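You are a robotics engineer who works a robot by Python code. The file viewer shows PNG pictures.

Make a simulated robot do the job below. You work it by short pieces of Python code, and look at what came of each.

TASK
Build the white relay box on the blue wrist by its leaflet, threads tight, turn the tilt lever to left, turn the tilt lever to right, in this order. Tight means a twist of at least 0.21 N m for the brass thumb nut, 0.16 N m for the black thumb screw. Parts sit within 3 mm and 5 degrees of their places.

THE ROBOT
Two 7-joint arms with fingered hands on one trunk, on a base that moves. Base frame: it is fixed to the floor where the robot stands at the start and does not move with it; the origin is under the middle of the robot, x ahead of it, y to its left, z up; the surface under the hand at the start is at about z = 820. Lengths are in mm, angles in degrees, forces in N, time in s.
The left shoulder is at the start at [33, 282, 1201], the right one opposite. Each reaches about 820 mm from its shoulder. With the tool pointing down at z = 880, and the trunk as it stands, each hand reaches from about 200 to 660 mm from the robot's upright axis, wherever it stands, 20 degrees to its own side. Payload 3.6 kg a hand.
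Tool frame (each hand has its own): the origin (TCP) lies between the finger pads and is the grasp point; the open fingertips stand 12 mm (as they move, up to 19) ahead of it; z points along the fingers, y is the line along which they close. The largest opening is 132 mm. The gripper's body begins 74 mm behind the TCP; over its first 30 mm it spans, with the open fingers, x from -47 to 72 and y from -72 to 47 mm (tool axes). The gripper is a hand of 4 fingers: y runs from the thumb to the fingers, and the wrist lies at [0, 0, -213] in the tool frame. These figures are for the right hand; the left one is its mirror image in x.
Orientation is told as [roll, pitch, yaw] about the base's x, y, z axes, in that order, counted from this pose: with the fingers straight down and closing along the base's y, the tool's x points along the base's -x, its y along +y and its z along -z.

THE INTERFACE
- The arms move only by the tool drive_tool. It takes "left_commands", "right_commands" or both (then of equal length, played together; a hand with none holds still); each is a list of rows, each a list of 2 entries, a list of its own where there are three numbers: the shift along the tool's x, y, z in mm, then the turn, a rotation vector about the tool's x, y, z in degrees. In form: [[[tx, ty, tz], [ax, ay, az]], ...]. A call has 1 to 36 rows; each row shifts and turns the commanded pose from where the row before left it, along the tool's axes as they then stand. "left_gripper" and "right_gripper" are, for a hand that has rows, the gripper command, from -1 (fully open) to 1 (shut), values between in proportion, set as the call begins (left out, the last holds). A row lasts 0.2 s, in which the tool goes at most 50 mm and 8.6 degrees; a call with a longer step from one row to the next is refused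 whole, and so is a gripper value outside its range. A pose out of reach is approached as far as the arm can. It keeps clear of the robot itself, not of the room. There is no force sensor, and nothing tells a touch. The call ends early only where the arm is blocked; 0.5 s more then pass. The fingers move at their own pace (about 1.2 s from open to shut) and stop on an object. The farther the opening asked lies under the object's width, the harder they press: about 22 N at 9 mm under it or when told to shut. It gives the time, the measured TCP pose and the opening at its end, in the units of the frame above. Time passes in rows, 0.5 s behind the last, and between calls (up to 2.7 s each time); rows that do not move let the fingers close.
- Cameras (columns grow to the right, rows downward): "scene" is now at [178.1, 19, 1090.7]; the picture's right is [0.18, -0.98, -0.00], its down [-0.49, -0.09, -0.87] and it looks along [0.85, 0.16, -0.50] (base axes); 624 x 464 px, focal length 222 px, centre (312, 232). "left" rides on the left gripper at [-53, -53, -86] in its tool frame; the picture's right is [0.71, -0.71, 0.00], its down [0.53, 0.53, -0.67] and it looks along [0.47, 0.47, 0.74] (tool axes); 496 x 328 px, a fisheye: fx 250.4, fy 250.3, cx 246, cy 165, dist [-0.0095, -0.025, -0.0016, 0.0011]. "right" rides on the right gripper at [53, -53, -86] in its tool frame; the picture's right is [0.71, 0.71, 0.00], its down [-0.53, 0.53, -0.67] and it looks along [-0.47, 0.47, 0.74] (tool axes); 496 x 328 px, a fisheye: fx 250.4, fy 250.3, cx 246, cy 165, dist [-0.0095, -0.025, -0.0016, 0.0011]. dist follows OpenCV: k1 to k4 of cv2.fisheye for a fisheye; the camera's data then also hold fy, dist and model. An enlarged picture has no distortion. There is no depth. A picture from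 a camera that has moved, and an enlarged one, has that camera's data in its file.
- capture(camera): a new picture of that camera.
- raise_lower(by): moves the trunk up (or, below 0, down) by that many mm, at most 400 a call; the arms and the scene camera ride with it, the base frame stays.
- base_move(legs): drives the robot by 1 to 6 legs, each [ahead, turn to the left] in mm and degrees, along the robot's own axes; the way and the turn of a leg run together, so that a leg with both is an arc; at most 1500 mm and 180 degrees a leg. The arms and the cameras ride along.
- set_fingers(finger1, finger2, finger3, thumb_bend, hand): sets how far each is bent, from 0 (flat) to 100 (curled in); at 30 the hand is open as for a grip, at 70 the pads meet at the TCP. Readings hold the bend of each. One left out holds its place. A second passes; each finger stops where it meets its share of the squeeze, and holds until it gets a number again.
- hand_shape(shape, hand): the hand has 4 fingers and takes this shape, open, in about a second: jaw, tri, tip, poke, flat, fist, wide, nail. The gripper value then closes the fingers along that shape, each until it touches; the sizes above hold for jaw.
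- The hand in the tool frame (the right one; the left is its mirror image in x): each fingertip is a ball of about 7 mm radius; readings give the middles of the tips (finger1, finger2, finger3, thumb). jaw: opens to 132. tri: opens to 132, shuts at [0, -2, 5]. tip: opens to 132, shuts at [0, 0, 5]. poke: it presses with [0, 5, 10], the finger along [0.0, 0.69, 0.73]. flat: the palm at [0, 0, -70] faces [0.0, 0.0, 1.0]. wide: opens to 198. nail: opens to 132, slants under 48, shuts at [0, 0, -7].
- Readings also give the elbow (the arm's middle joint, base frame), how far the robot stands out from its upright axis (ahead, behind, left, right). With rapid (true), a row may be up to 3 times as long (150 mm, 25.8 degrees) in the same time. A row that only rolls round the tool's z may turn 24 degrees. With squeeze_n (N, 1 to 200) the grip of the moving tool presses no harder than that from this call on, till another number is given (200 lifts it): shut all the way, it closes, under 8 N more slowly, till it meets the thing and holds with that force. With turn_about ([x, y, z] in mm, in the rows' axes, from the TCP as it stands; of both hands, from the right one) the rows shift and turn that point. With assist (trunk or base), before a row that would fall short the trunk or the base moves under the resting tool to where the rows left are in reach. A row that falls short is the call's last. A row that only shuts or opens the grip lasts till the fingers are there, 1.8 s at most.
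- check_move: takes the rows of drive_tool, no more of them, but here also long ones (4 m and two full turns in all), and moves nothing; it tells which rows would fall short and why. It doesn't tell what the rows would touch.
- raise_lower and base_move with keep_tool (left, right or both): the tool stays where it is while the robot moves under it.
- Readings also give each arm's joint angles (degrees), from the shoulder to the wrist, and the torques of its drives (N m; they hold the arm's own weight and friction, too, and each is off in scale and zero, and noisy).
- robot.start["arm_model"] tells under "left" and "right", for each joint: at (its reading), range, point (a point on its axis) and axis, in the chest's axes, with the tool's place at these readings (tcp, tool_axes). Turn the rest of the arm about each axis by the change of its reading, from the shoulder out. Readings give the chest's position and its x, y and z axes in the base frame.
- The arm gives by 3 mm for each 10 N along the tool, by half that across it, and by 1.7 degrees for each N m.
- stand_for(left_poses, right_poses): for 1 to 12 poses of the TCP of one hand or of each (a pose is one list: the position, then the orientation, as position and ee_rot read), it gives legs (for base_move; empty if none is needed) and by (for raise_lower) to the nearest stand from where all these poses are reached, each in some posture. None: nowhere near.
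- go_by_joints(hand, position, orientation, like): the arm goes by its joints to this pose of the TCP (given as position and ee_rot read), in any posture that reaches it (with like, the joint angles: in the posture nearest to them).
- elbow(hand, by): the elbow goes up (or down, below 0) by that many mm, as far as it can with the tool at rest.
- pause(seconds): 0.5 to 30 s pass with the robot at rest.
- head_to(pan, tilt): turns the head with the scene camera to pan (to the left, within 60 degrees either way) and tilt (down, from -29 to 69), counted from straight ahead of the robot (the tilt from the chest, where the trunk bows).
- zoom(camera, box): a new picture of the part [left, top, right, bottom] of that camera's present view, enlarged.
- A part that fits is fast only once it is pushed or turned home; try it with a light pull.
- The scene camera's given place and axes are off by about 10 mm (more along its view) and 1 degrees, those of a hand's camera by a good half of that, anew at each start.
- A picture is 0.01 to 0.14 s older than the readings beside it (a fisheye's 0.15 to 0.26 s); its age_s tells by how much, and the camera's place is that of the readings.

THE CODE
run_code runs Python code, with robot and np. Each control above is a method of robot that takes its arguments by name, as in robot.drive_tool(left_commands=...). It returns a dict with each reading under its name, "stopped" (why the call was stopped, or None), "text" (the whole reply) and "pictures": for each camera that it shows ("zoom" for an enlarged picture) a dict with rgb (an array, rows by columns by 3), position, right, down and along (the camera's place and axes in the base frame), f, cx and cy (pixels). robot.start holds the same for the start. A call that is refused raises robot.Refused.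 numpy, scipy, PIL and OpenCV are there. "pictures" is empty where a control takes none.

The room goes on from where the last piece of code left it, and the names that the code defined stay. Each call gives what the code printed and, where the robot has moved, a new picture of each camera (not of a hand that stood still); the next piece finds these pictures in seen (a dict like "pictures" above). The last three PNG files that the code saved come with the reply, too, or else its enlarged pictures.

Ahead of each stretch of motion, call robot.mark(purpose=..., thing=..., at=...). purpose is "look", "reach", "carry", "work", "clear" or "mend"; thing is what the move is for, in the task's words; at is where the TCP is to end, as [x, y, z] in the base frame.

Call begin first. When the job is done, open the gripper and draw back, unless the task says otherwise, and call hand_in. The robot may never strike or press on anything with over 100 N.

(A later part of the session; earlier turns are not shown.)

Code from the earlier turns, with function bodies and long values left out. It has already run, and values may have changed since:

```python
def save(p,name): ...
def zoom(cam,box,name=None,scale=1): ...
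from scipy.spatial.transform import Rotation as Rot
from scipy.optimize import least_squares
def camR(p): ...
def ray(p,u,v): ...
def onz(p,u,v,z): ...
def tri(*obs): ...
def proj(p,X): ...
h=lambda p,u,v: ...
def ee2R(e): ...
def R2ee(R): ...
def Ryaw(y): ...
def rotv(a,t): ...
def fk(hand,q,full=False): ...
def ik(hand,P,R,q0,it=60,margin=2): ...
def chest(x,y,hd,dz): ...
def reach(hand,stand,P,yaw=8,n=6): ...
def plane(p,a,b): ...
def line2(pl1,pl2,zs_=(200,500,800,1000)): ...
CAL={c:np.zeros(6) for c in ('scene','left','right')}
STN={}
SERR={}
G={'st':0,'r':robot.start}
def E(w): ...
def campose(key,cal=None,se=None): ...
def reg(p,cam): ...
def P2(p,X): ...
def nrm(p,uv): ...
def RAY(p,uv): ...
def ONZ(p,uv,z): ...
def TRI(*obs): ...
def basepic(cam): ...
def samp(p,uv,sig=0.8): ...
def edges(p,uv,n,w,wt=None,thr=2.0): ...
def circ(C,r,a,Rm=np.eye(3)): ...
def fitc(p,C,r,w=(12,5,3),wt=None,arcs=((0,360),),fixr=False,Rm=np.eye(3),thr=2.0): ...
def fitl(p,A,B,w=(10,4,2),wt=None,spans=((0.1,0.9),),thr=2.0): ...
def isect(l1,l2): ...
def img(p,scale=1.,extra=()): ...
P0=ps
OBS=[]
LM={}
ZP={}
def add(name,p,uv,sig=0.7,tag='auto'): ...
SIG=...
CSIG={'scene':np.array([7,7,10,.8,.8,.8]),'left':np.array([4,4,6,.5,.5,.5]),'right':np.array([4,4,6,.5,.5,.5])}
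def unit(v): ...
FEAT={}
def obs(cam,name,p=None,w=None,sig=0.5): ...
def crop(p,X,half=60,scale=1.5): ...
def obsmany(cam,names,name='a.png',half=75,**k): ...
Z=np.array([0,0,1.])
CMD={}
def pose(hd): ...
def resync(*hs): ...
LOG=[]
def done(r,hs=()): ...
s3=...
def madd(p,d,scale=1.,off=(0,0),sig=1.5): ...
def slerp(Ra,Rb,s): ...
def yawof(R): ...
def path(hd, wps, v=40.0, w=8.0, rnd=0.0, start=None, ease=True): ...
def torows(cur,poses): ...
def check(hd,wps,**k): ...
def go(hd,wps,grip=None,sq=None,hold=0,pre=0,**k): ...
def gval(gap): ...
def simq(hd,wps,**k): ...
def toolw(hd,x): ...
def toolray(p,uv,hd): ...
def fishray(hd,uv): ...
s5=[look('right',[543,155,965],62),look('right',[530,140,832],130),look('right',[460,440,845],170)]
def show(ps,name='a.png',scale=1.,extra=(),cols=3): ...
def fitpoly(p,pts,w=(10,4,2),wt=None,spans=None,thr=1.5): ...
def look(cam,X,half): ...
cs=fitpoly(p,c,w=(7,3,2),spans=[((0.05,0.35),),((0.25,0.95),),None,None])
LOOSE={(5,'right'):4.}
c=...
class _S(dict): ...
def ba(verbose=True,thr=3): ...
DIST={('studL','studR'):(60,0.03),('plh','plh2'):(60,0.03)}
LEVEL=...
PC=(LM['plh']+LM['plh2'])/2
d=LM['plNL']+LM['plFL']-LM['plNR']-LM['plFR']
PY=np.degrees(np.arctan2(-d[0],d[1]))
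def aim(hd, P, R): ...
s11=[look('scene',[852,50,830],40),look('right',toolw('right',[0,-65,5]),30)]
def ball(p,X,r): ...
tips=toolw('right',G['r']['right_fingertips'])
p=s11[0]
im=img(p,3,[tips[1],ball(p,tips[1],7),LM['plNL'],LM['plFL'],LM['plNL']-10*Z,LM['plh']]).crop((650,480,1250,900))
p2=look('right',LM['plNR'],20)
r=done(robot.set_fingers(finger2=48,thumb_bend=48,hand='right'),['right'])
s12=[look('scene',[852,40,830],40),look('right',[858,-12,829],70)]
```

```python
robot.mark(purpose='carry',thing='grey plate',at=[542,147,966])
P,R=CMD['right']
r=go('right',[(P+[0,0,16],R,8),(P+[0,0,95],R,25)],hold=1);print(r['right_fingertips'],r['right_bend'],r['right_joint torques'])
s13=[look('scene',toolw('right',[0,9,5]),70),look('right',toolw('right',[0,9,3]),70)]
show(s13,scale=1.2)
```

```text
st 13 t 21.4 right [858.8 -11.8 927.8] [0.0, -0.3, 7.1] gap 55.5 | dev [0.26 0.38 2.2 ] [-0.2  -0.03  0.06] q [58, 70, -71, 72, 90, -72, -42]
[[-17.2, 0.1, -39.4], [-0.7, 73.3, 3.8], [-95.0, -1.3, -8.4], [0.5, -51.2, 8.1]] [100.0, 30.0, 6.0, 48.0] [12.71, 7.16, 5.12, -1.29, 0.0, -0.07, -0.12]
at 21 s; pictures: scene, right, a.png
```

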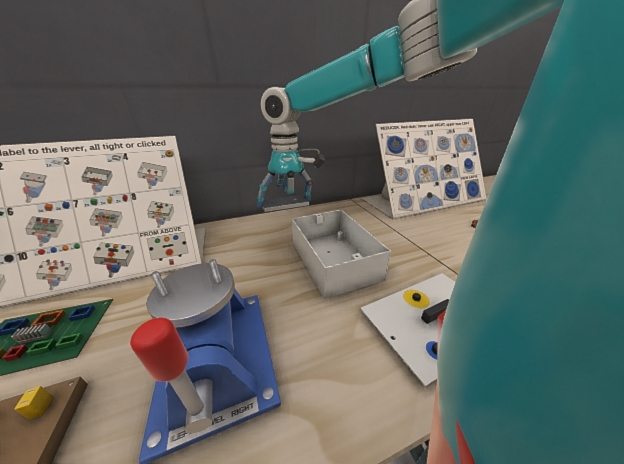

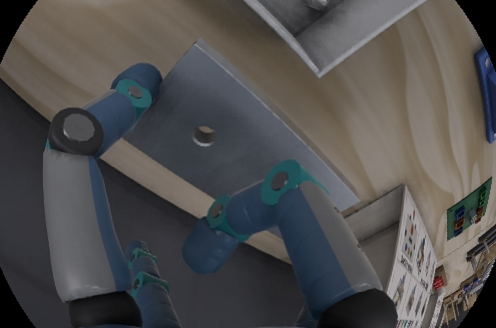

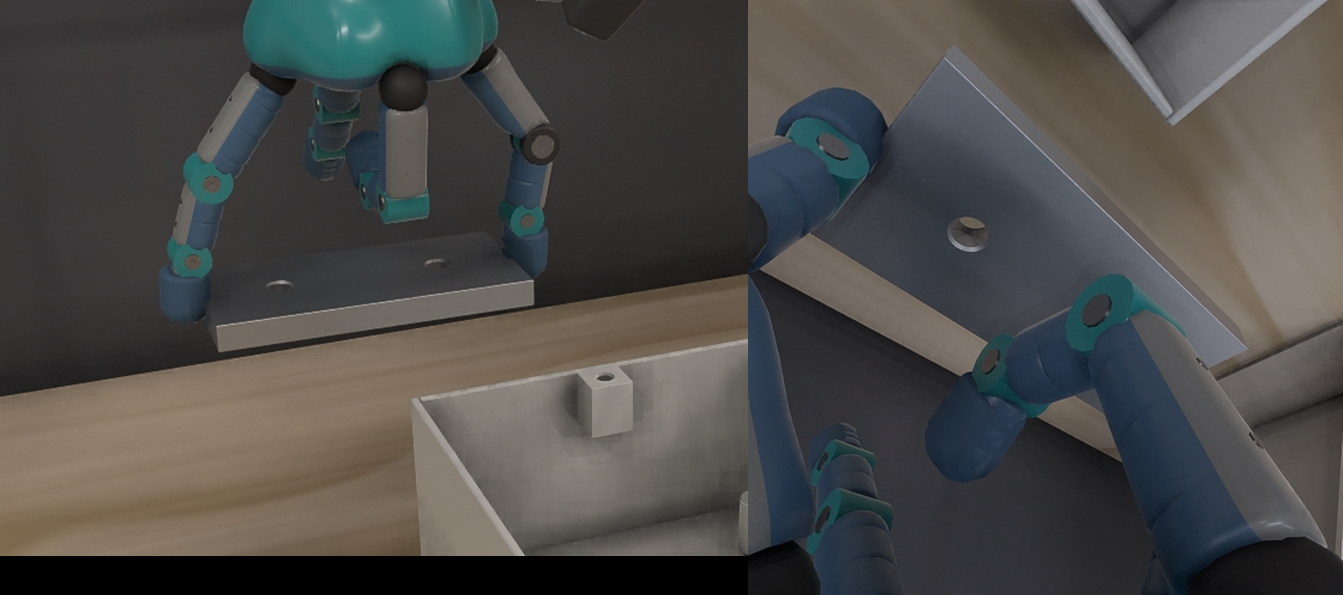

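```python
def Tap(T,x): return np.asarray(x,float)@T[1].T+T[0]
def Tup(T,x): return (T[0]+x[:3],E(x[3:6])@T[1])
def Tdesc(T): return np.r_[T[0],Rot.from_matrix(T[1]).as_euler('xyz',degrees=True)]
def Rz(y): return Rot.from_euler('z',y,degrees=True).as_matrix()
def pnp(T,ob,sig=(50,50,50,30,30,30)):
    f=lambda x:np.concatenate([P2(p,Tap(Tup(T,x),X))-np.array(uv) for p,X,uv in ob]+[x/np.array(sig)])
    s=least_squares(f,np.zeros(6));print('pnp res px',np.round(s.fun[:-6],1));return Tup(T,s.x)
def seg(a,b,s0=0.06,s1=0.94,n=None):
    a,b=np.array(a,float),np.array(b,float);n=n or int(np.clip(np.linalg.norm(b-a)*(s1-s0),8,40));s=np.linspace(s0,s1,n)[:,None];return a+s*(b-a),np.tile(unit(b-a),(n,1))
def arc(c,r,a0=0,a1=360,n=36):
    a=np.radians(np.linspace(a0,a1,n,endpoint=False));return circ(c,r,a),np.stack([-np.sin(a),np.cos(a),0*a],1)
def fitT(T,views,w=(6,3,2),sig=(50,50,50,30,30,30),thr=1.0,verbose=True):
    T0=T;xt=np.zeros(6)
    for ww in w:
        data=[]
        for p,curves in views:
            for c in curves:
                X,t=c[0],c[1];wt=c[2] if len(c)>2 else None
                uv=P2(p,Tap(T,X));d=P2(p,Tap(T,X+0.1*t))-uv;n=np.stack([d[:,1],-d[:,0]],1);n/=np.linalg.norm(n,axis=1)[:,None]+1e-12
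                e,ok=edges(p,uv,n,ww,wt,thr);data.append((p,X[ok],e[ok],n[ok],len(X)))
        def f(x):
            Tn=Tup(T0,x);r=np.concatenate([((P2(p,Tap(Tn,X))-e)*n).sum(1) for p,X,e,n,_ in data]);c=max(0.6,ww/6)
            return np.r_[np.sign(r)*c*np.sqrt(np.log1p((r/c)**2))/2,x/np.array(sig)]
        s=least_squares(f,xt);xt=s.x;T=Tup(T0,xt)
    q=[round(float((np.abs(((P2(p,Tap(T,X))-e)*n).sum(1))<1.2).sum()/m),1) for p,X,e,n,m in data]
    for p,curves in views: p['ov']=[(P2(p,Tap(T,c[0])),None) for c in curves]
    if verbose: print('fit',Tdesc(T),'sd',np.sqrt(np.diag(np.linalg.inv(s.jac.T@s.jac))),'inl',q)
    return T
def intool(hd,T):
    P,R=pose(hd);return R.T@(T[0]-P),R.T@T[1]
# plate frame: x away from the robot, y left, origin at the middle of the top
NL,FL,FR,NR=[np.array(x,float) for x in[(-27.7,57.8,0),(27.7,57.8,0),(27.7,-57.8,0),(-27.7,-57.8,0)]]
a,b=s13;f=lambda u,v,o=0:np.array([u-o,v])/1.2
T=pnp((toolw('right',[0,9,4]),Rz(7)),[(a,NL,f(218,326)),(a,NR,f(533,281)),(a,NL-10*Z,f(220,351)),(a,NR-10*Z,f(534,305)),(a,[0,30,0],f(279,286)),(a,[0,-30,0],f(436,263)),(a,FR,f(486,232)),
 (b,NR,f(945,58,748)),(b,NL,f(1246,347,748)),(b,[0,-30,0],f(967,234,748))]);print(Tdesc(T))
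T=fitT(T,[(a,[seg(NL,NR),seg(NL-10*Z,NR-10*Z),seg(NR,NR-10*Z)]),(b,[seg(NL,NR),seg(NR,FR,0.05,0.35),seg(FR,FL,0.15,0.4),arc([0,-30,0],4.6),seg(NL,FL,0.03,0.2)])],w=(4,2,2))
print('in tool',Tdesc(intool('right',T)))
show(s13,scale=1.2)
```

```text
pnp res px [ 0.  -0.4  1.4 -0.   0.8  1.   0.6  1.1  1.4 -0.2  2.7  1.2 -0.  -0.9  0.   2.1 -0.2  1.3  2.   0.4]
[857.53   1.24 923.82   1.16  -0.07   7.06]
fit [856.84   0.57 924.54   0.82  -0.62   6.85] sd [0.15 0.19 0.18 0.29 0.28 0.33] inl [1.0, 1.0, 0.0, 0.7, 0.4, 1.0, 0.7, 0.0]
in tool [   0.43   12.52    3.26 -179.18    0.32 -179.75]
at 21 s; pictures: a.png
```

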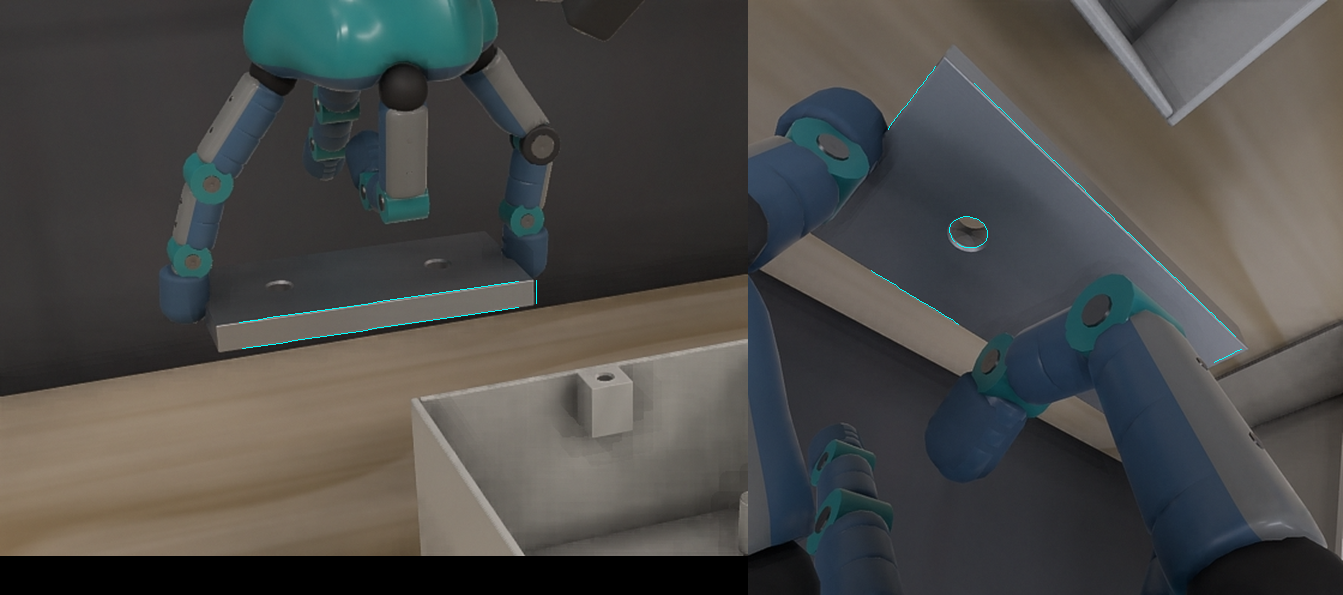

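```python
TP=intool('right',T)
SC=(LM['studL']+LM['studR'])/2;d=LM['studL']-LM['studR'];BY=np.degrees(np.arctan2(-d[0],d[1]));d=LM['labNL']+LM['labFL']-LM['labNR']-LM['labFR'];print(SC,BY,np.degrees(np.arctan2(-d[0],d[1])))
ims=[]
for p,arcs in((s3[0],((0,360),)),(s5[0],((0,360),)),(P0[0],((0,360),))):
    p['ov']=[];r=fitc(p,[SC[0],SC[1],953],48,w=(12,5,2),arcs=arcs,thr=1);print(r['C'],r['r'],r['q']);ims.append(img(p,0.8))
def place(hd,Tin,P,Rw):
    # tool pose that puts the held thing (Tin in the tool) at P, Rw
    Rw=Rz(Rw) if np.ndim(Rw)==0 else Rw
    R=Rw@Tin[1].T;return np.array(P,float)-R@Tin[0],R
Pt,Rt=aim('right',*place('right',TP,[SC[0],SC[1],1005],BY))
r=go('right',[([800,15,1015],Rt),(Pt+[20,-10,12],Rt),(Pt,Rt,10)],v=35,rnd=1.2,hold=2);print(r['right_fingertips'],r['right_bend'])
s14=[look('scene',SC+[0,0,-5],70),look('right',SC+[-10,-10,0],70)]
show(ims,'b.png');Tw=(toolw('right',TP[0]),pose('right')[1]@TP[1])
show(s14,scale=1.3,extra=[Tap(Tw,[NL,FL,FR,NR,NL]),LM['studL'],LM['studR'],circ([SC[0],SC[1],953],48,np.arange(0,6.4,.1))])
```

```text
[541.36 155.78 984.99] 6.776037855833227 6.748419775517975
[540.84 155.57 953.  ] 47.523734470955134 0.83
[541.45 155.5  953.  ] 47.32639312478521 0.89
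[540.98 155.37 953.  ] 47.30320656362169 0.72
st 14 t 24.8 right [ 542.3  144.2 1008.7] [-0.5, 0.4, 7.0] gap 55.5 | dev [-0.77  1.11  2.46] [0.11 0.08 0.04] q [72, 53, -72, 121, 84, -87, 27]
[[-17.2, 0.1, -39.4], [-0.7, 73.3, 3.8], [-95.0, -1.3, -8.4], [0.5, -51.2, 8.1]] [100.0, 30.0, 6.0, 48.0]
at 25 s; pictures: scene, right, b.png, a.png
```

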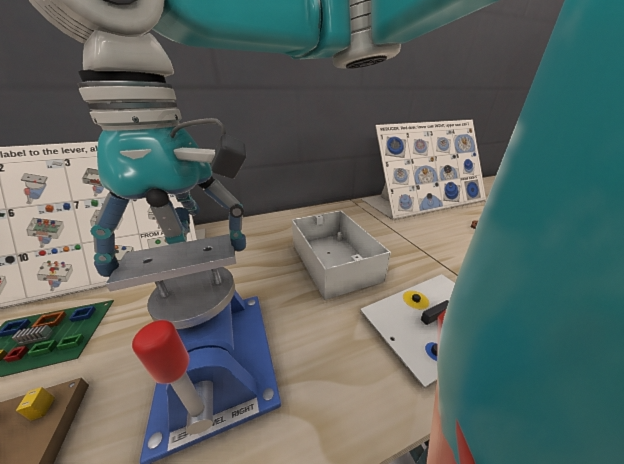

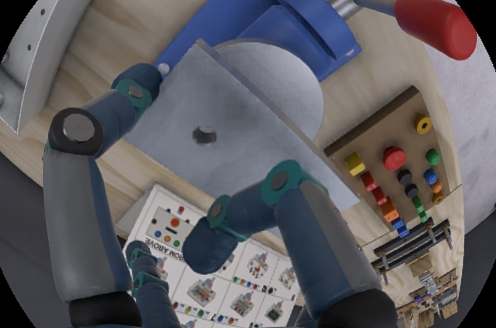

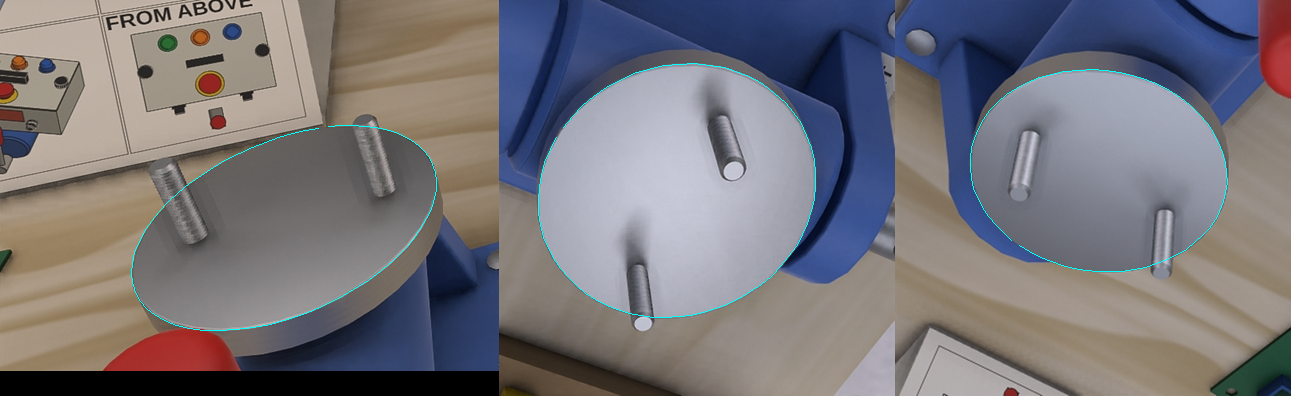

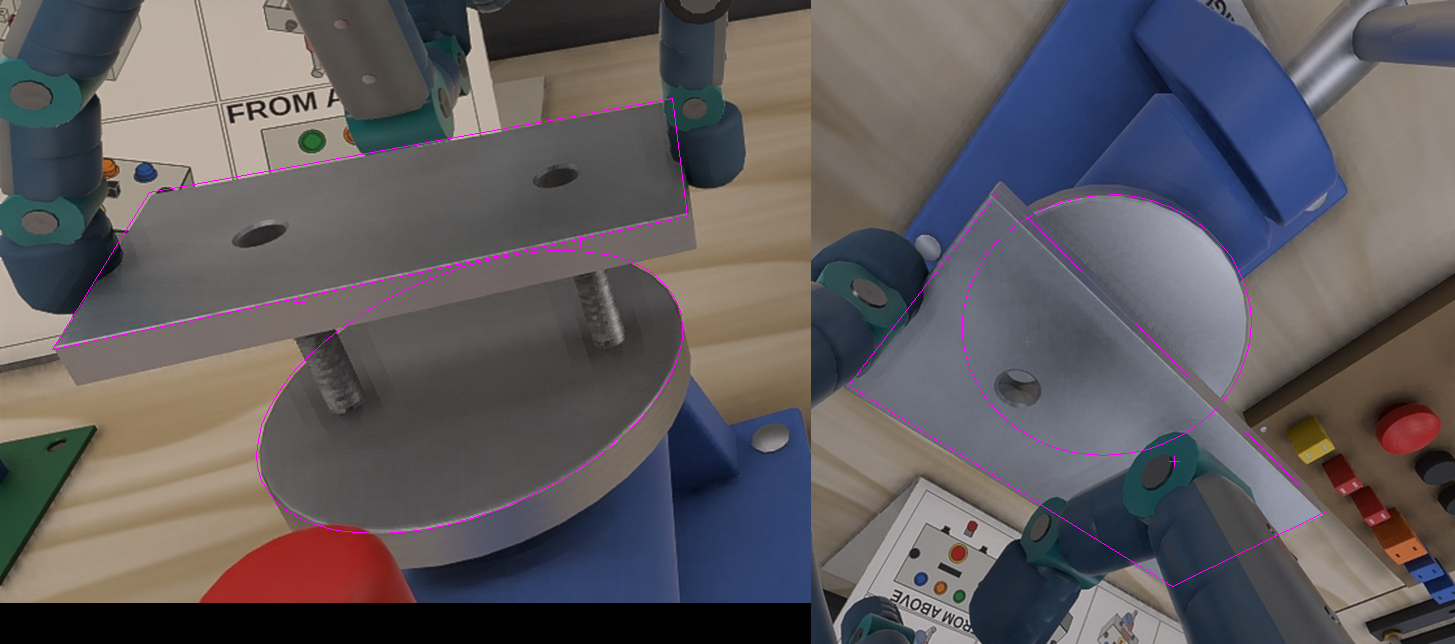

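```python
LM['flange']=np.array([541.1,155.5,953.])
for p in (s3[0],s5[0],P0[0]): add('flange',p,fitc(p,LM['flange'],47.4,w=(5,2),thr=1)['uv'],0.7)
a,b=s14
r=fitc(a,LM['flange'],47.4,w=(6,3,2),arcs=((80,310),),fixr=True,thr=1);print(r['C'],r['q']);add('flange',a,r['uv'],0.7)
r=fitc(b,LM['flange'],47.4,w=(5,3,2),arcs=((130,260),),fixr=True,thr=1);print(r['C'],r['q']);add('flange',b,r['uv'],1)
ims=obsmany('scene',['labNR','labFR','labNL','labFL','rivNL','rivNR','rivFR'],w=(8,4,2))+obsmany('right',['rivFR'],w=(10,4,2))
ba();print(SERR[a['key']],SERR[b['key']])
T=fitT(Tw,[(a,[seg(NL,NR),seg(FL,FR,0.02,0.35),seg(FL,FR,0.7,0.98),seg(NR,FR),seg(NL,FL,0.03,0.3),seg(NL,FL,0.75,0.97),arc([0,-30,0],4.7),arc([0,30,0],4.7)]),(b,[seg(NL,NR),seg(NR,FR,0.05,0.35),seg(FR,FL,0.1,0.4),arc([0,-30,0],4.7),seg(NL,FL,0.03,0.2)])],w=(5,3,2))
SC=(LM['studL']+LM['studR'])/2;print(SC,LM['flange'],Tap(T,[[0,30,-10],[0,-30,-10]])-[LM['studL'],LM['studR']]);print('in tool',Tdesc(intool('right',T)))
show(s14,scale=1.3)
```

```text
[541.64 155.94 953.  ] 0.64
[541.96 154.73 953.  ] 0.97
scene [ 1.33  2.17 -3.02 -0.05 -0.44  0.79] +- [0.81 1.87 1.23 0.07 0.07 0.08]
left [ 3.49  6.2   9.58 -0.87 -0.05  0.34] +- [2.39 2.6  3.07 0.36 0.29 0.29]
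right [ 4.79 -0.63  5.21  0.26 -0.04  0.27] +- [0.84 1.52 1.64 0.08 0.08 0.07]
n 145 median mm 0.14 median sig 0.37 station rms [0.22 0.33 0.38 0.04 0.04 0.03]
outliers []
[-0.09 -0.01 -0.15  0.01 -0.01 -0.  ] [-0.24  0.4  -0.09  0.07  0.04  0.02]
fit [ 541.07  156.41 1004.86    0.27    1.39    6.93] sd [0.11 0.09 0.1  0.12 0.14 0.15] inl [1.0, 0.9, 1.0, 0.2, 1.0, 1.0, 0.4, 0.3, 1.0, 0.9, 0.0, 0.4, 0.0]
[541.24 155.48 985.1 ] [541.2  155.38 952.81] [[-0.49  0.94  9.91]
 [-0.34  0.96  9.63]]
in tool [  -0.29   12.3     3.73 -179.23   -0.99 -179.94]
at 25 s; pictures: a.png
```

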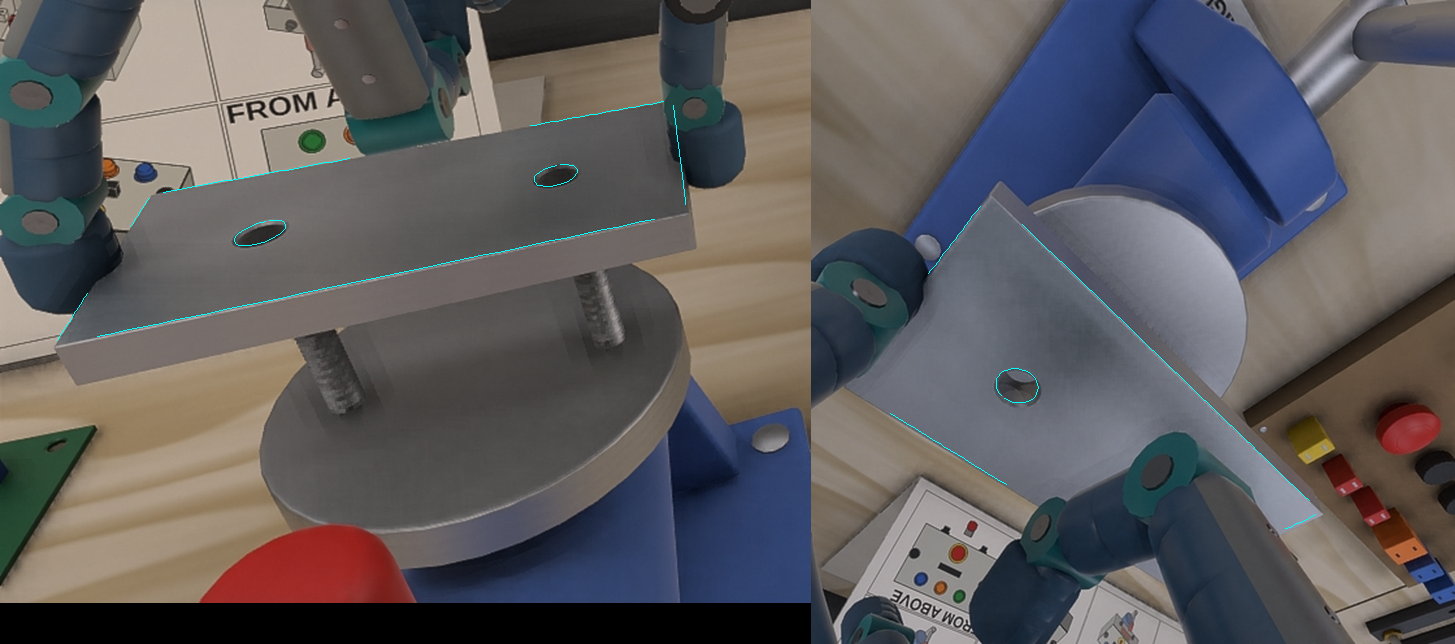

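```python
TP=intool('right',T)
Rw=E([0,0.7,0])@Rz(BY)
Pt,Rt=aim('right',*place('right',TP,[SC[0],SC[1],997],Rw))
r=go('right',[(Pt,Rt,4),(Pt-[0,0,9],Rt,3)],hold=1);print(r['right_fingertips'],r['right_joint torques'])
Tw=(toolw('right',TP[0]),pose('right')[1]@TP[1]);print(Tdesc(Tw))
s15=[look('scene',SC+[0,0,-5],70),look('right',LM['studR'],25)]
show(s15,scale=1.1,extra=[Tap(Tw,[NL,FL,FR,NR,NL]),LM['studL'],LM['studR']])
```

```text
st 15 t 26.3 right [543.8 143.7 991.9] [-1.0, -0.5, 7.0] gap 55.5 | dev [0.64 1.54 2.49] [-0.18 -0.16  0.18] q [71, 52, -74, 121, 80, -86, 27]
[[-17.2, 0.1, -39.4], [-0.7, 73.3, 3.8], [-95.0, -1.3, -8.4], [0.5, -51.2, 8.1]] [12.42, 2.84, 5.16, -0.05, -0.06, -0.04, -0.1]
[542.63 155.89 987.96  -0.23   0.49   6.92]
at 26 s; pictures: scene, right, a.png
```

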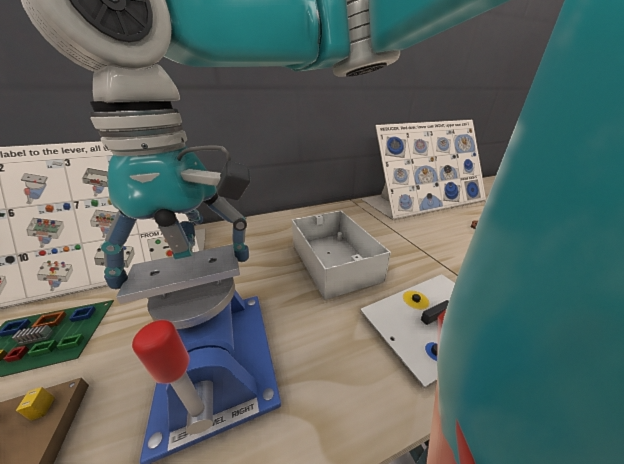

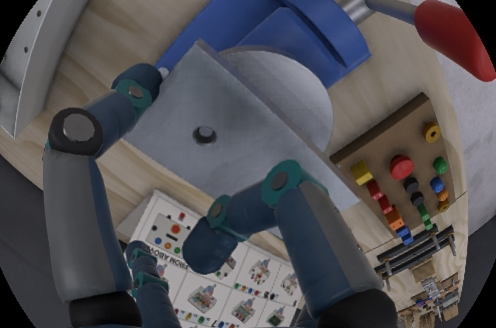

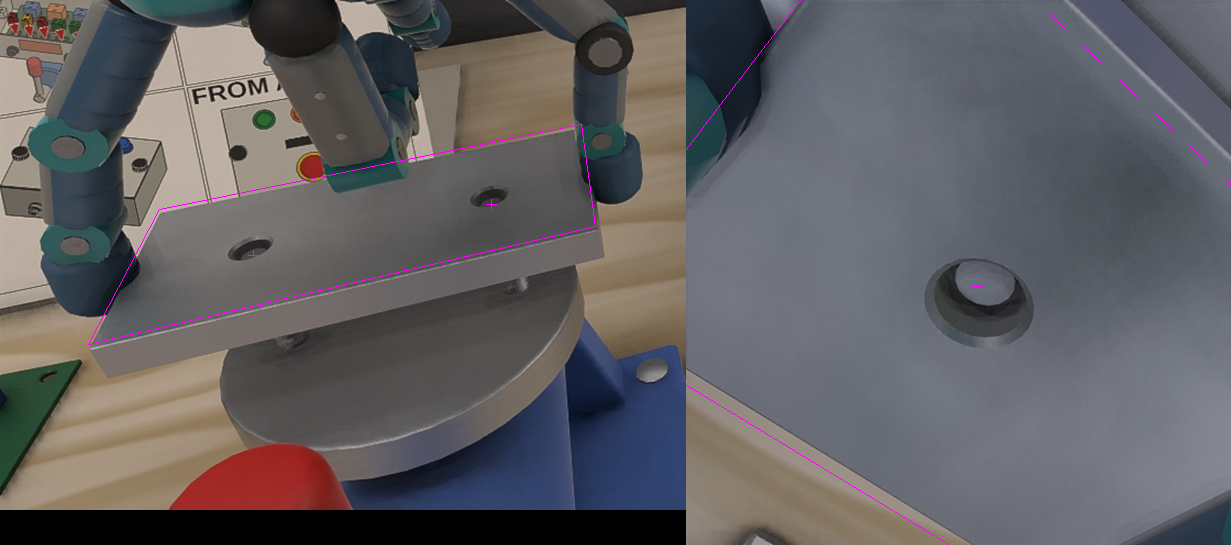

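```python
P,R=CMD['right']
r=go('right',[(P+[-0.9,-0.2,-8],R,6),(P+[-0.9,-0.2,-25.7],R,6)],hold=1);print(r['right_fingertips'],r['right_joint torques'])
s16=[look('scene',SC+[0,0,-20],70)]
show(s16,scale=1.1,extra=[Tap((np.r_[SC[:2],962.8],Rz(BY)),[NL,FL,FR,NR,NL])])
```

```text
st 16 t 27.9 right [542.5 142.8 965.2] [-0.9, -0.5, 7.0] gap 55.0 | dev [0.24 0.84 1.49] [-0.08 -0.15  0.18] q [70, 51, -77, 120, 78, -84, 27]
[[-17.2, 0.1, -39.4], [0.5, 73.7, 4.3], [-95.0, -1.3, -8.4], [0.7, -50.3, 6.8]] [12.08, 2.59, 4.88, 0.28, 0.08, 0.13, -0.09]
at 28 s; pictures: scene, right, a.png
```

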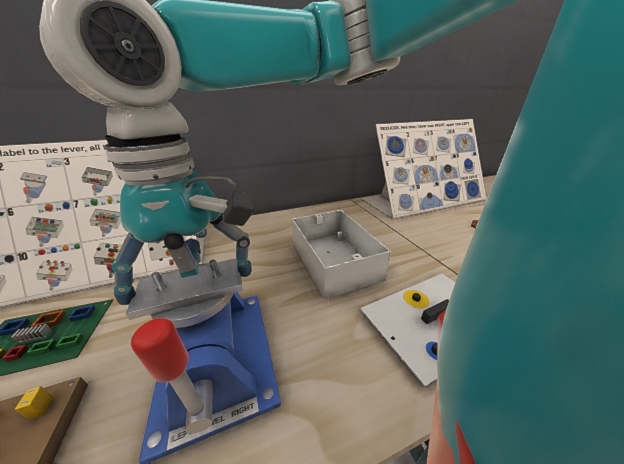

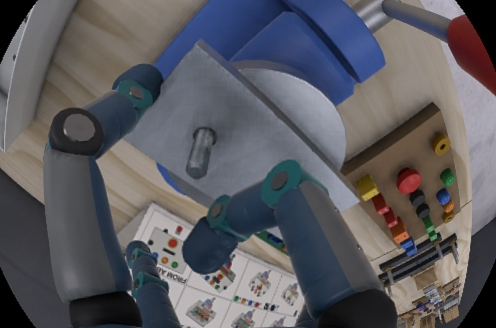

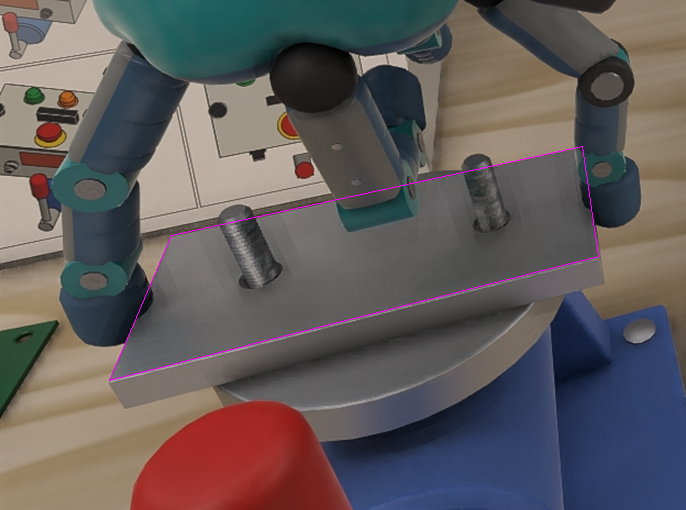

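```python
robot.mark(purpose='clear',thing='grey plate',at=[560,125,1025])
r=done(robot.set_fingers(finger2=16,thumb_bend=16,finger3=33,hand='right'),['right']);print(r['right_fingertips'],r['right_bend'])
robot.mark(purpose='reach',thing='white relay box',at=[711,-88,884])
P,R=CMD['right']
r=go('right',[(P+[0,0,55],R,25),([690,-60,1020],6.7),([711,-89,965],6.7,25)],v=38,rnd=1.0,hold=2);print(r['right_fingertips'],r['right_bend'])
s18=[look('scene',[711,-88,870],135),look('right',[740,-80,860],150)]
show(s18,scale=1.4)
```

```text
st 17 t 29.1 right [542.1 143.  965.5] [-0.9, -0.5, 7.0] gap 77.1 | dev [-0.16  1.04  1.79] [-0.08 -0.15  0.18] q [70, 51, -76, 120, 78, -84, 27]
[[-17.2, 0.1, -39.4], [0.1, 86.8, -3.0], [-80.7, 0.5, 0.8], [-0.1, -82.0, -0.3]] [100.0, 16.0, 23.0, 32.0]
st 18 t 32.2 right [709.1 -88.  966.2] [-0.3, 0.0, 6.7] gap 81.6 | dev [-1.9  1.   1.2] [-0.3  -0.04  0.  ] q [50, 97, -71, 119, 88, -65, -20]
[[-17.2, 0.1, -39.4], [0.1, 86.8, -3.0], [-67.8, 0.6, 4.8], [0.4, -88.0, -2.6]] [100.0, 16.0, 33.0, 30.0]
at 32 s; pictures: scene, right, a.png
```

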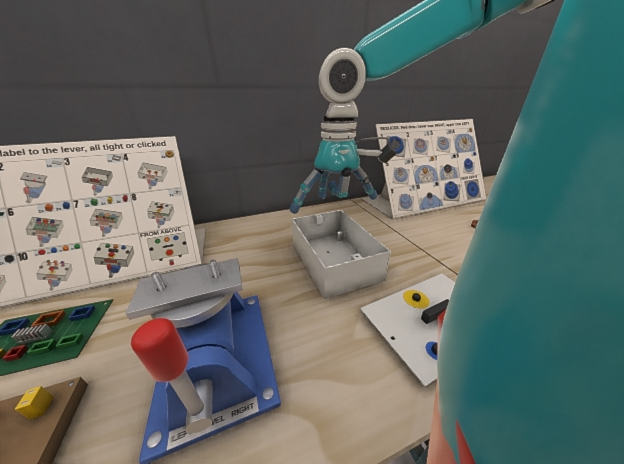

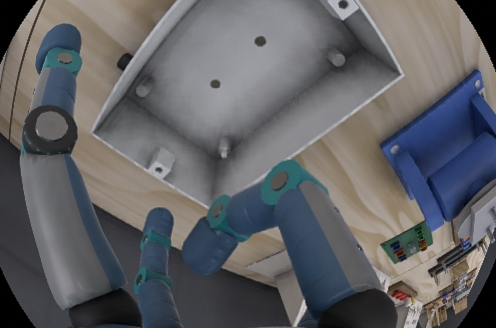

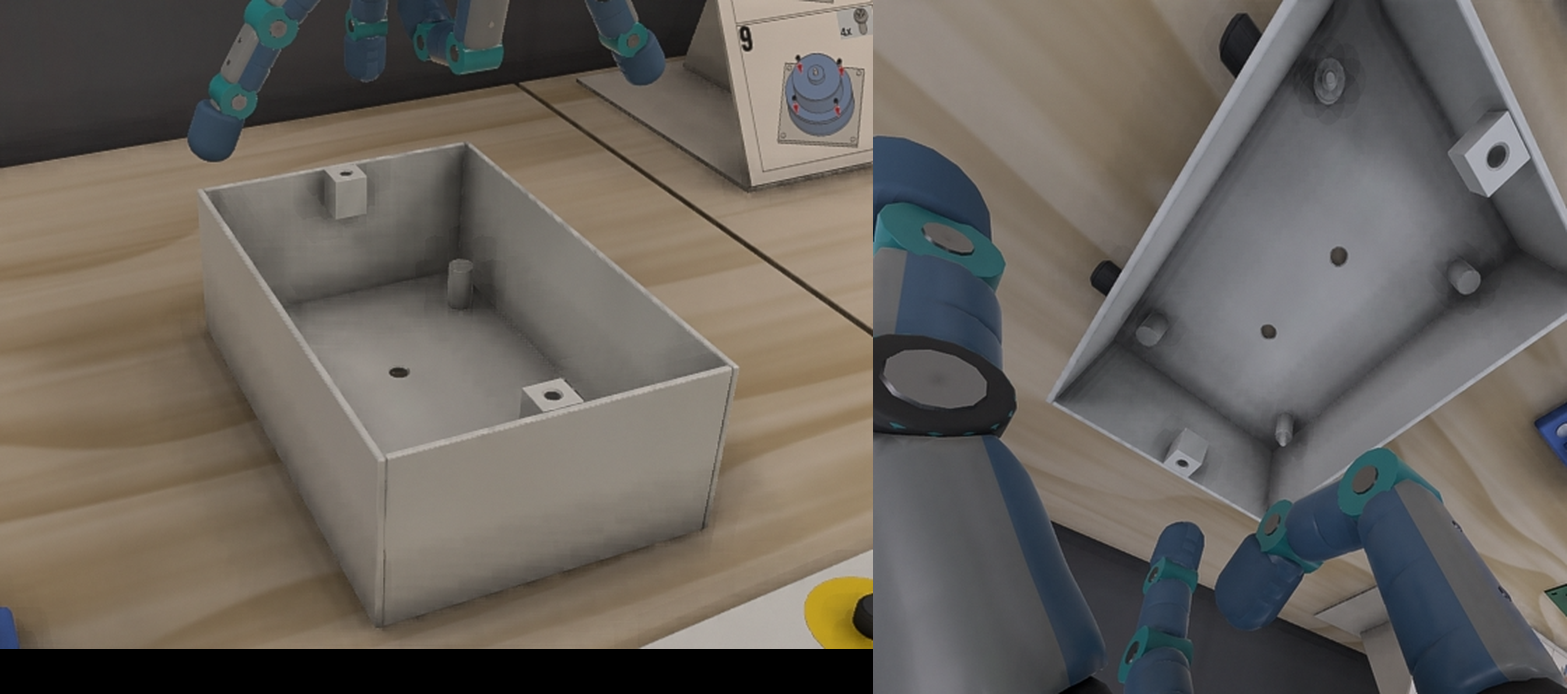

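```python
a,b=s18;fa=lambda u,v:np.array([u,v])/1.4;fb=lambda u,v:np.array([u-873,v])/1.4
LM['bhF']=TRI((a,fa(399,372)),(b,fb(1268,331)))[0];LM['bhN']=ONZ(b,fb(1339,256),LM['bhF'][2])
LM['lugF']=TRI((a,fa(346,174)),(b,fb(1183,463)))[0];LM['lugN']=TRI((a,fa(553,395)),(b,fb(1498,156)))[0]
LM['postFR']=TRI((a,fa(461,263)),(b,fb(1148,334)))[0]
ph=LM['postFR'][2]
LM['postNL']=ONZ(b,fb(1467,281),ph);LM['postFL']=ONZ(b,fb(1284,437),ph);LM['postNR']=ONZ(b,fb(1327,80),ph)
LM['boxFR']=TRI((a,fa(467,143)),(b,fb(1048,403)))[0]
for n in('bhF','bhN','lugF','lugN','postFR','postNL','postFL','postNR','boxFR'): print(n,LM[n])
for n in('bhF','bhN'): FEAT[n]={'t':'c','r':4.5,'half':12,'wt':(.33,.33,.33)}
for n in('lugF','lugN'): FEAT[n]={'t':'c','r':3.5,'half':12,'q':.4,'wt':(.33,.33,.33)}
ims=obsmany('right',['bhF','bhN','lugF','lugN'],w=(8,4,2),half=60)+obsmany('scene',['bhF','lugF','lugN'],w=(6,3,2),half=30)+obsmany('right',['rivFR','rivNR'],w=(10,4,2),half=50)+obsmany('scene',['labNR','labNL','rivFR'],w=(8,4,2))
ZZ={}
for n in('postFR','postNL','postFL','postNR','boxFR','boxNL'):
    p=ZZ[n]=look('right',LM[n],14);ims.append(crop(p,LM[n],100,1))
show(ims,cols=6)
```

```text
bhF [742.13 -85.66 824.04]
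bhN [682.73 -92.15 824.04]
lugF [805.21 -77.89 895.94]
lugN [ 618.87 -100.08  896.06]
postFR [ 787.08 -131.55  848.93]
postNL [636.25 -47.95 848.93]
postFL [776.27 -30.11 848.93]
postNR [ 648.52 -148.96  848.93]
boxFR [ 823.74 -144.4   895.89]
Traceback (most recent call last):
  File "code39", line 15, in <module>
    p=ZZ[n]=look('right',LM[n],14);ims.append(crop(p,LM[n],100,1))
            ~~~~^^^^^^^^^^^^^^^^^^
  File "code25", line 7, in look
    if not(0<u0[0]<W and 0<u0[1]<H): raise ValueError('out of view')
                                     ^^^^^^^^^^^^^^^^^^^^^^^^^^^^^^^
ValueError: out of view
at 32 s; pictures: 206_zoom.png, 207_zoom.png, 208_zoom.png
```

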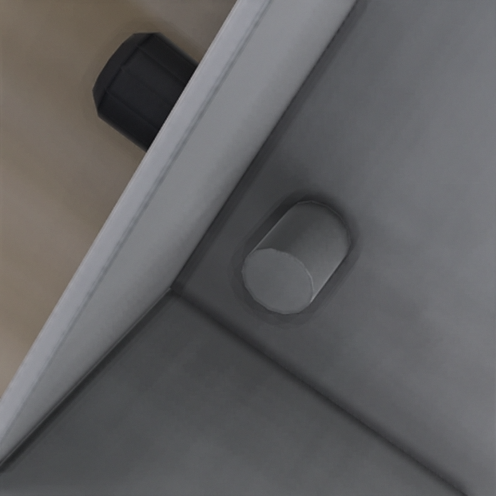

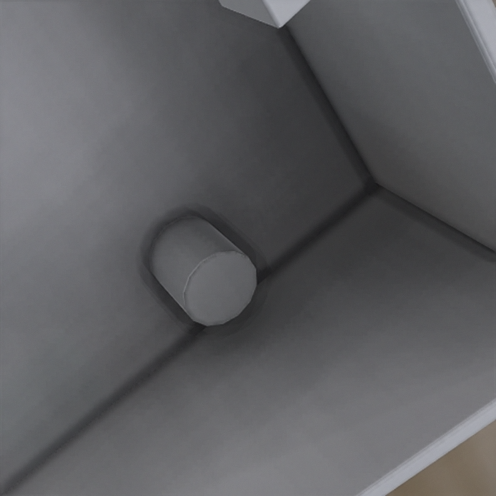

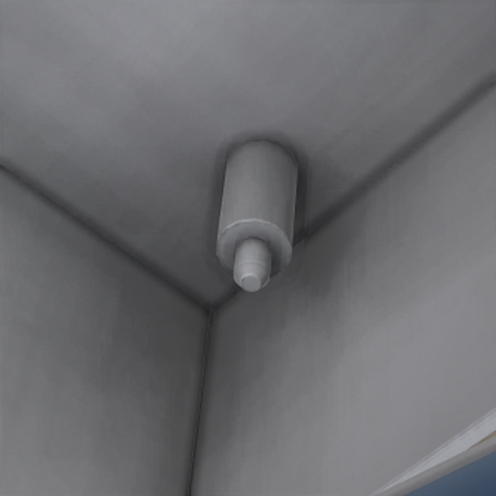

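```python
LEVEL+= [(['bhF','bhN'],0.1),(['lugF','lugN'],0.1)];DIST[('bhF','bhN')]=(60,0.03)
OBS[:]=[o for o in OBS if not(o['name'] in('boxFR','boxNR') and o['key'][0]==0)]
madd(a,{'boxFR':(467,143),'boxFL':(198,189),'boxNL':(380,461),'boxNR':(739,367),'boxNLb':(377,627)},1.4);madd(b,{'boxFR':(1048,403)},1.4,(873,0))
ba()
BC=(LM['bhF']+LM['bhN'])/2;d=LM['lugF']-LM['lugN'];by=np.degrees(np.arctan2(d[1],d[0]));d=LM['bhF']-LM['bhN'];print(BC,by,np.degrees(np.arctan2(d[1],d[0])))
# box frame: as it will stand on the wrist (x away from the label, y left), origin at the middle of the floor's top
TB=(BC,Rz(by+90));inv=lambda T,X:(np.asarray(X)-T[0])@T[1]
for n in('bhF','bhN','lugF','lugN','boxFR','boxFL','boxNL','boxNR','boxNLb'): print(n,inv(TB,LM[n]))
for n,r0 in (('postFR',6),('postNL',6)):
    r=fitc(ZZ[n],LM[n],r0,w=(10,4,2),thr=0.3);print(n,inv(TB,r['C']),r['r'],r['q'])
q=look('scene',LM['postFR'],12);r2=fitc(q,LM['postFR'],6,w=(5,3,2),thr=0.3);r=fitc(ZZ['postFR'],LM['postFR'],6,w=(10,4,2),thr=0.3);print(inv(TB,TRI((q,r2['uv']),(ZZ['postFR'],r['uv']))[0]))
show(ims[:12]+[crop(q,LM['postFR'],30,3.3),crop(ZZ['postFR'],LM['postFR'],100,1),crop(ZZ['postNL'],LM['postNL'],100,1)],cols=8)
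```

```text
scene [ 1.3   2.13 -2.93 -0.04 -0.47  0.77] +- [0.8  1.83 1.22 0.06 0.07 0.08]
left [ 3.52  6.23  9.58 -0.86 -0.02  0.31] +- [2.39 2.6  3.06 0.36 0.29 0.29]
right [ 4.74 -0.41  5.17  0.29 -0.01  0.22] +- [0.82 1.5  1.62 0.08 0.07 0.06]
n 160 median mm 0.11 median sig 0.38 station rms [0.22 0.28 0.38 0.04 0.04 0.03]
outliers []
[712.38 -88.73 823.9 ] 6.822925792982628 6.5833835962514335
bhF [ -0.12 -29.85  -0.14]
bhN [ 0.12 29.85  0.14]
lugF [ -0.12 -93.9   71.87]
lugN [-0.12 94.57 71.87]
boxFR [ -68.76 -104.08   71.68]
boxFL [  68.87 -104.41   71.66]
boxNL [ 68.57 103.77  71.7 ]
boxNR [-70.18 103.52  71.69]
boxNLb [ 68.37 103.64  -3.58]
postFR [-51.78 -70.18  25.03] 5.795431323116392 0.79
postNL [50.46 71.58 25.03] 5.79895998093682 0.8
[-51.89 -71.91  22.3 ]
at 32 s; pictures: a.png
```

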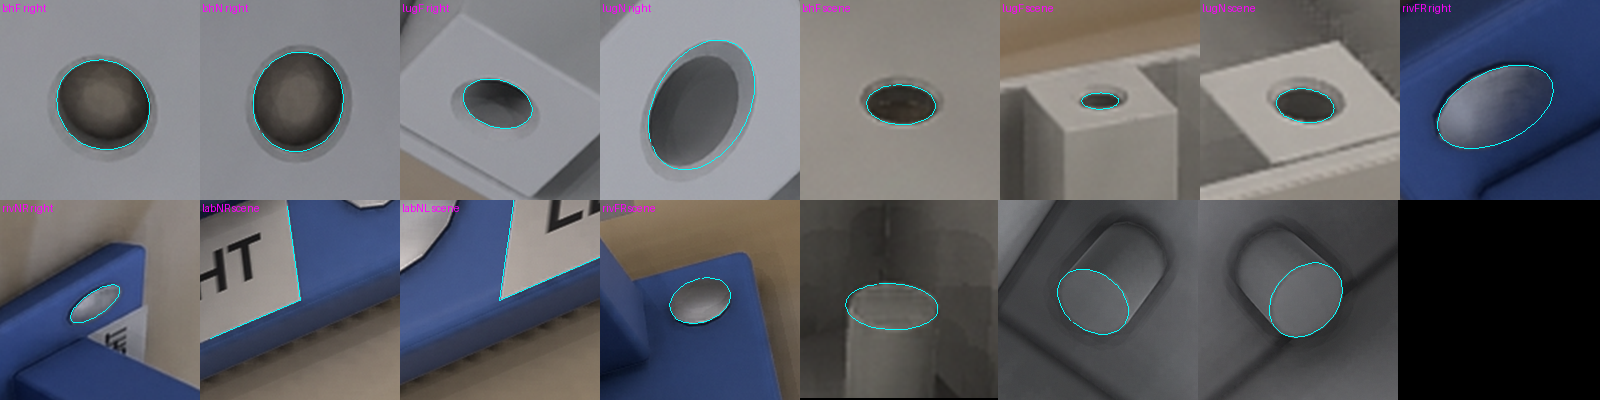

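```python
r=go('right',[aim('right',[BC[0],BC[1],888],by)],v=20,hold=0)
r=done(robot.set_fingers(finger2=38,thumb_bend=38,hand='right'),['right']);print(r['right_fingertips'],r['right_bend'])
s20=[look('scene',[711,-88,890],110)]
def boxlines(T):
    o=[(69,104),(69,-104),(-69,-104),(-69,104),(69,104)]
    return [Tap(T,[(x,y,71.8) for x,y in o]),Tap(T,[(x,y,-3.6) for x,y in o]),Tap(T,[0,30,0]),Tap(T,[0,-30,0])]
show(s20,scale=1.6,extra=boxlines(TB)[:1])
```

```text
st 19 t 33.6 right [713.1 -88.8 889. ] [0.4, -0.2, 6.8] gap 81.6 | dev [-1.18  0.93  2.2 ] [ 0.12 -0.19 -0.02] q [45, 89, -77, 112, 80, -56, -19]
st 20 t 34.7 right [711.6 -88.6 889.7] [-0.4, -0.1, 6.8] gap 62.8 | dev [-2.68  1.13  2.9 ] [-0.68 -0.18 -0.02] q [46, 88, -77, 112, 79, -57, -18]
[[-17.2, 0.1, -39.4], [0.3, 88.1, -3.9], [-67.8, 0.6, 4.8], [-0.3, -61.9, 4.6]] [100.0, 15.0, 33.0, 40.0]
at 35 s; pictures: scene, right, a.png
```

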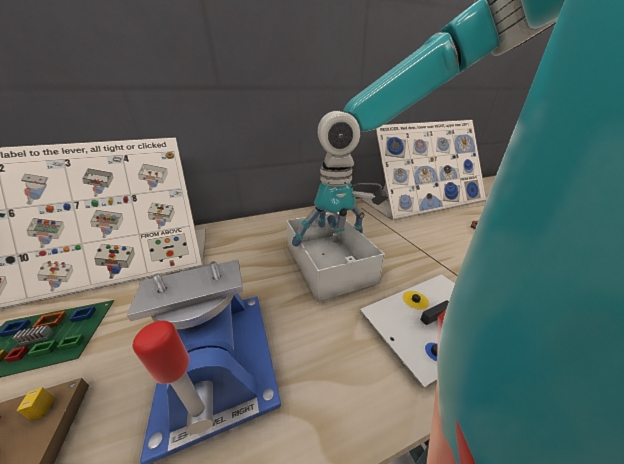

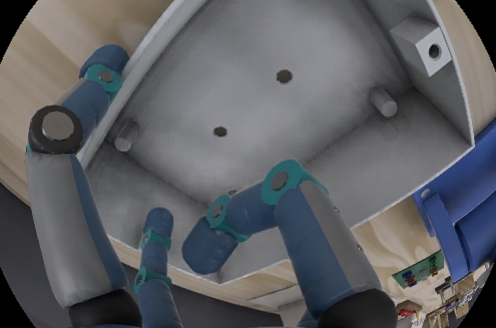

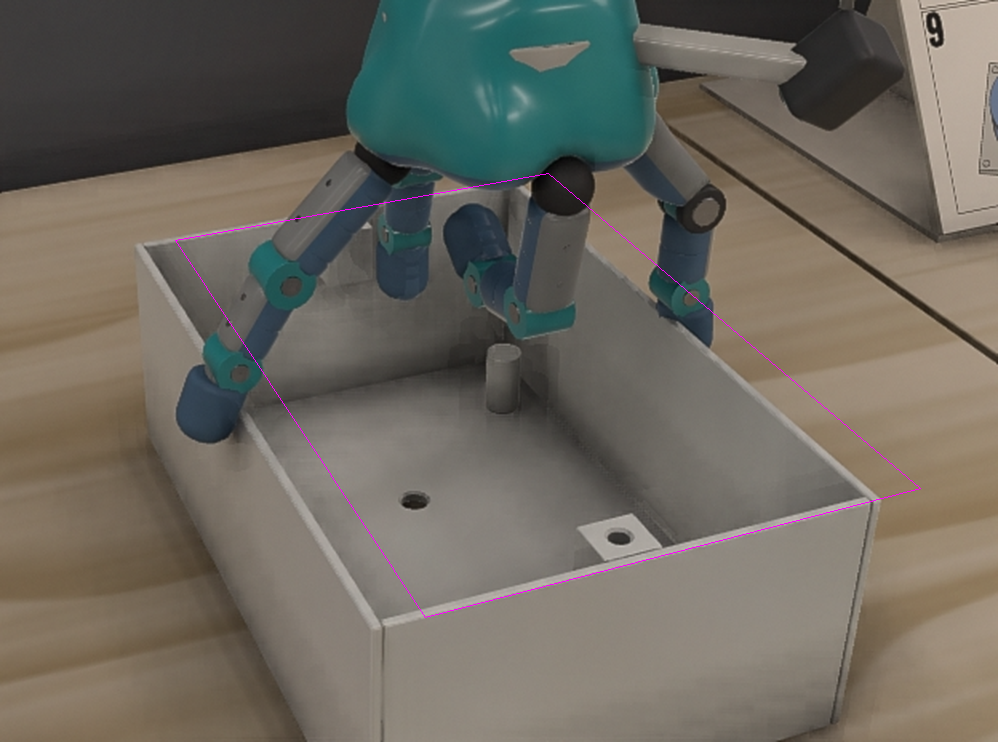

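```python
robot.mark(purpose='mend',thing='white relay box',at=[712,-89,888])
r=done(robot.set_fingers(thumb_bend=28,hand='right'),['right']);print(r['right_fingertips'],r['right_bend'])
r=done(robot.set_fingers(finger2=42,hand='right'),['right']);print(r['right_fingertips'],r['right_bend'])
s20=[look('scene',[711,-88,890],110)]
show(s20,scale=1.6,extra=boxlines(TB)[:1])
```

```text
st 21 t 36.7 right [712.1 -88.9 889.6] [0.5, -0.1, 6.7] gap 76.8 | dev [-2.18  0.83  2.8 ] [ 0.21 -0.08 -0.12] q [45, 89, -77, 112, 80, -56, -19]
[[-17.2, 0.1, -39.4], [0.7, 90.6, -5.2], [-67.8, 0.6, 4.8], [0.0, -80.8, 1.7]] [100.0, 12.0, 33.0, 30.0]
st 22 t 37.6 right [711.8 -88.1 890.1] [0.7, -0.1, 6.8] gap 76.8 | dev [-2.48  1.63  3.3 ] [ 0.41 -0.05 -0.02] q [45, 89, -77, 112, 80, -56, -19]
[[-17.2, 0.1, -39.4], [-0.7, 85.9, -1.1], [-67.8, 0.6, 4.8], [0.0, -80.8, 1.7]] [100.0, 18.0, 33.0, 30.0]
at 38 s; pictures: scene, right, a.png
```

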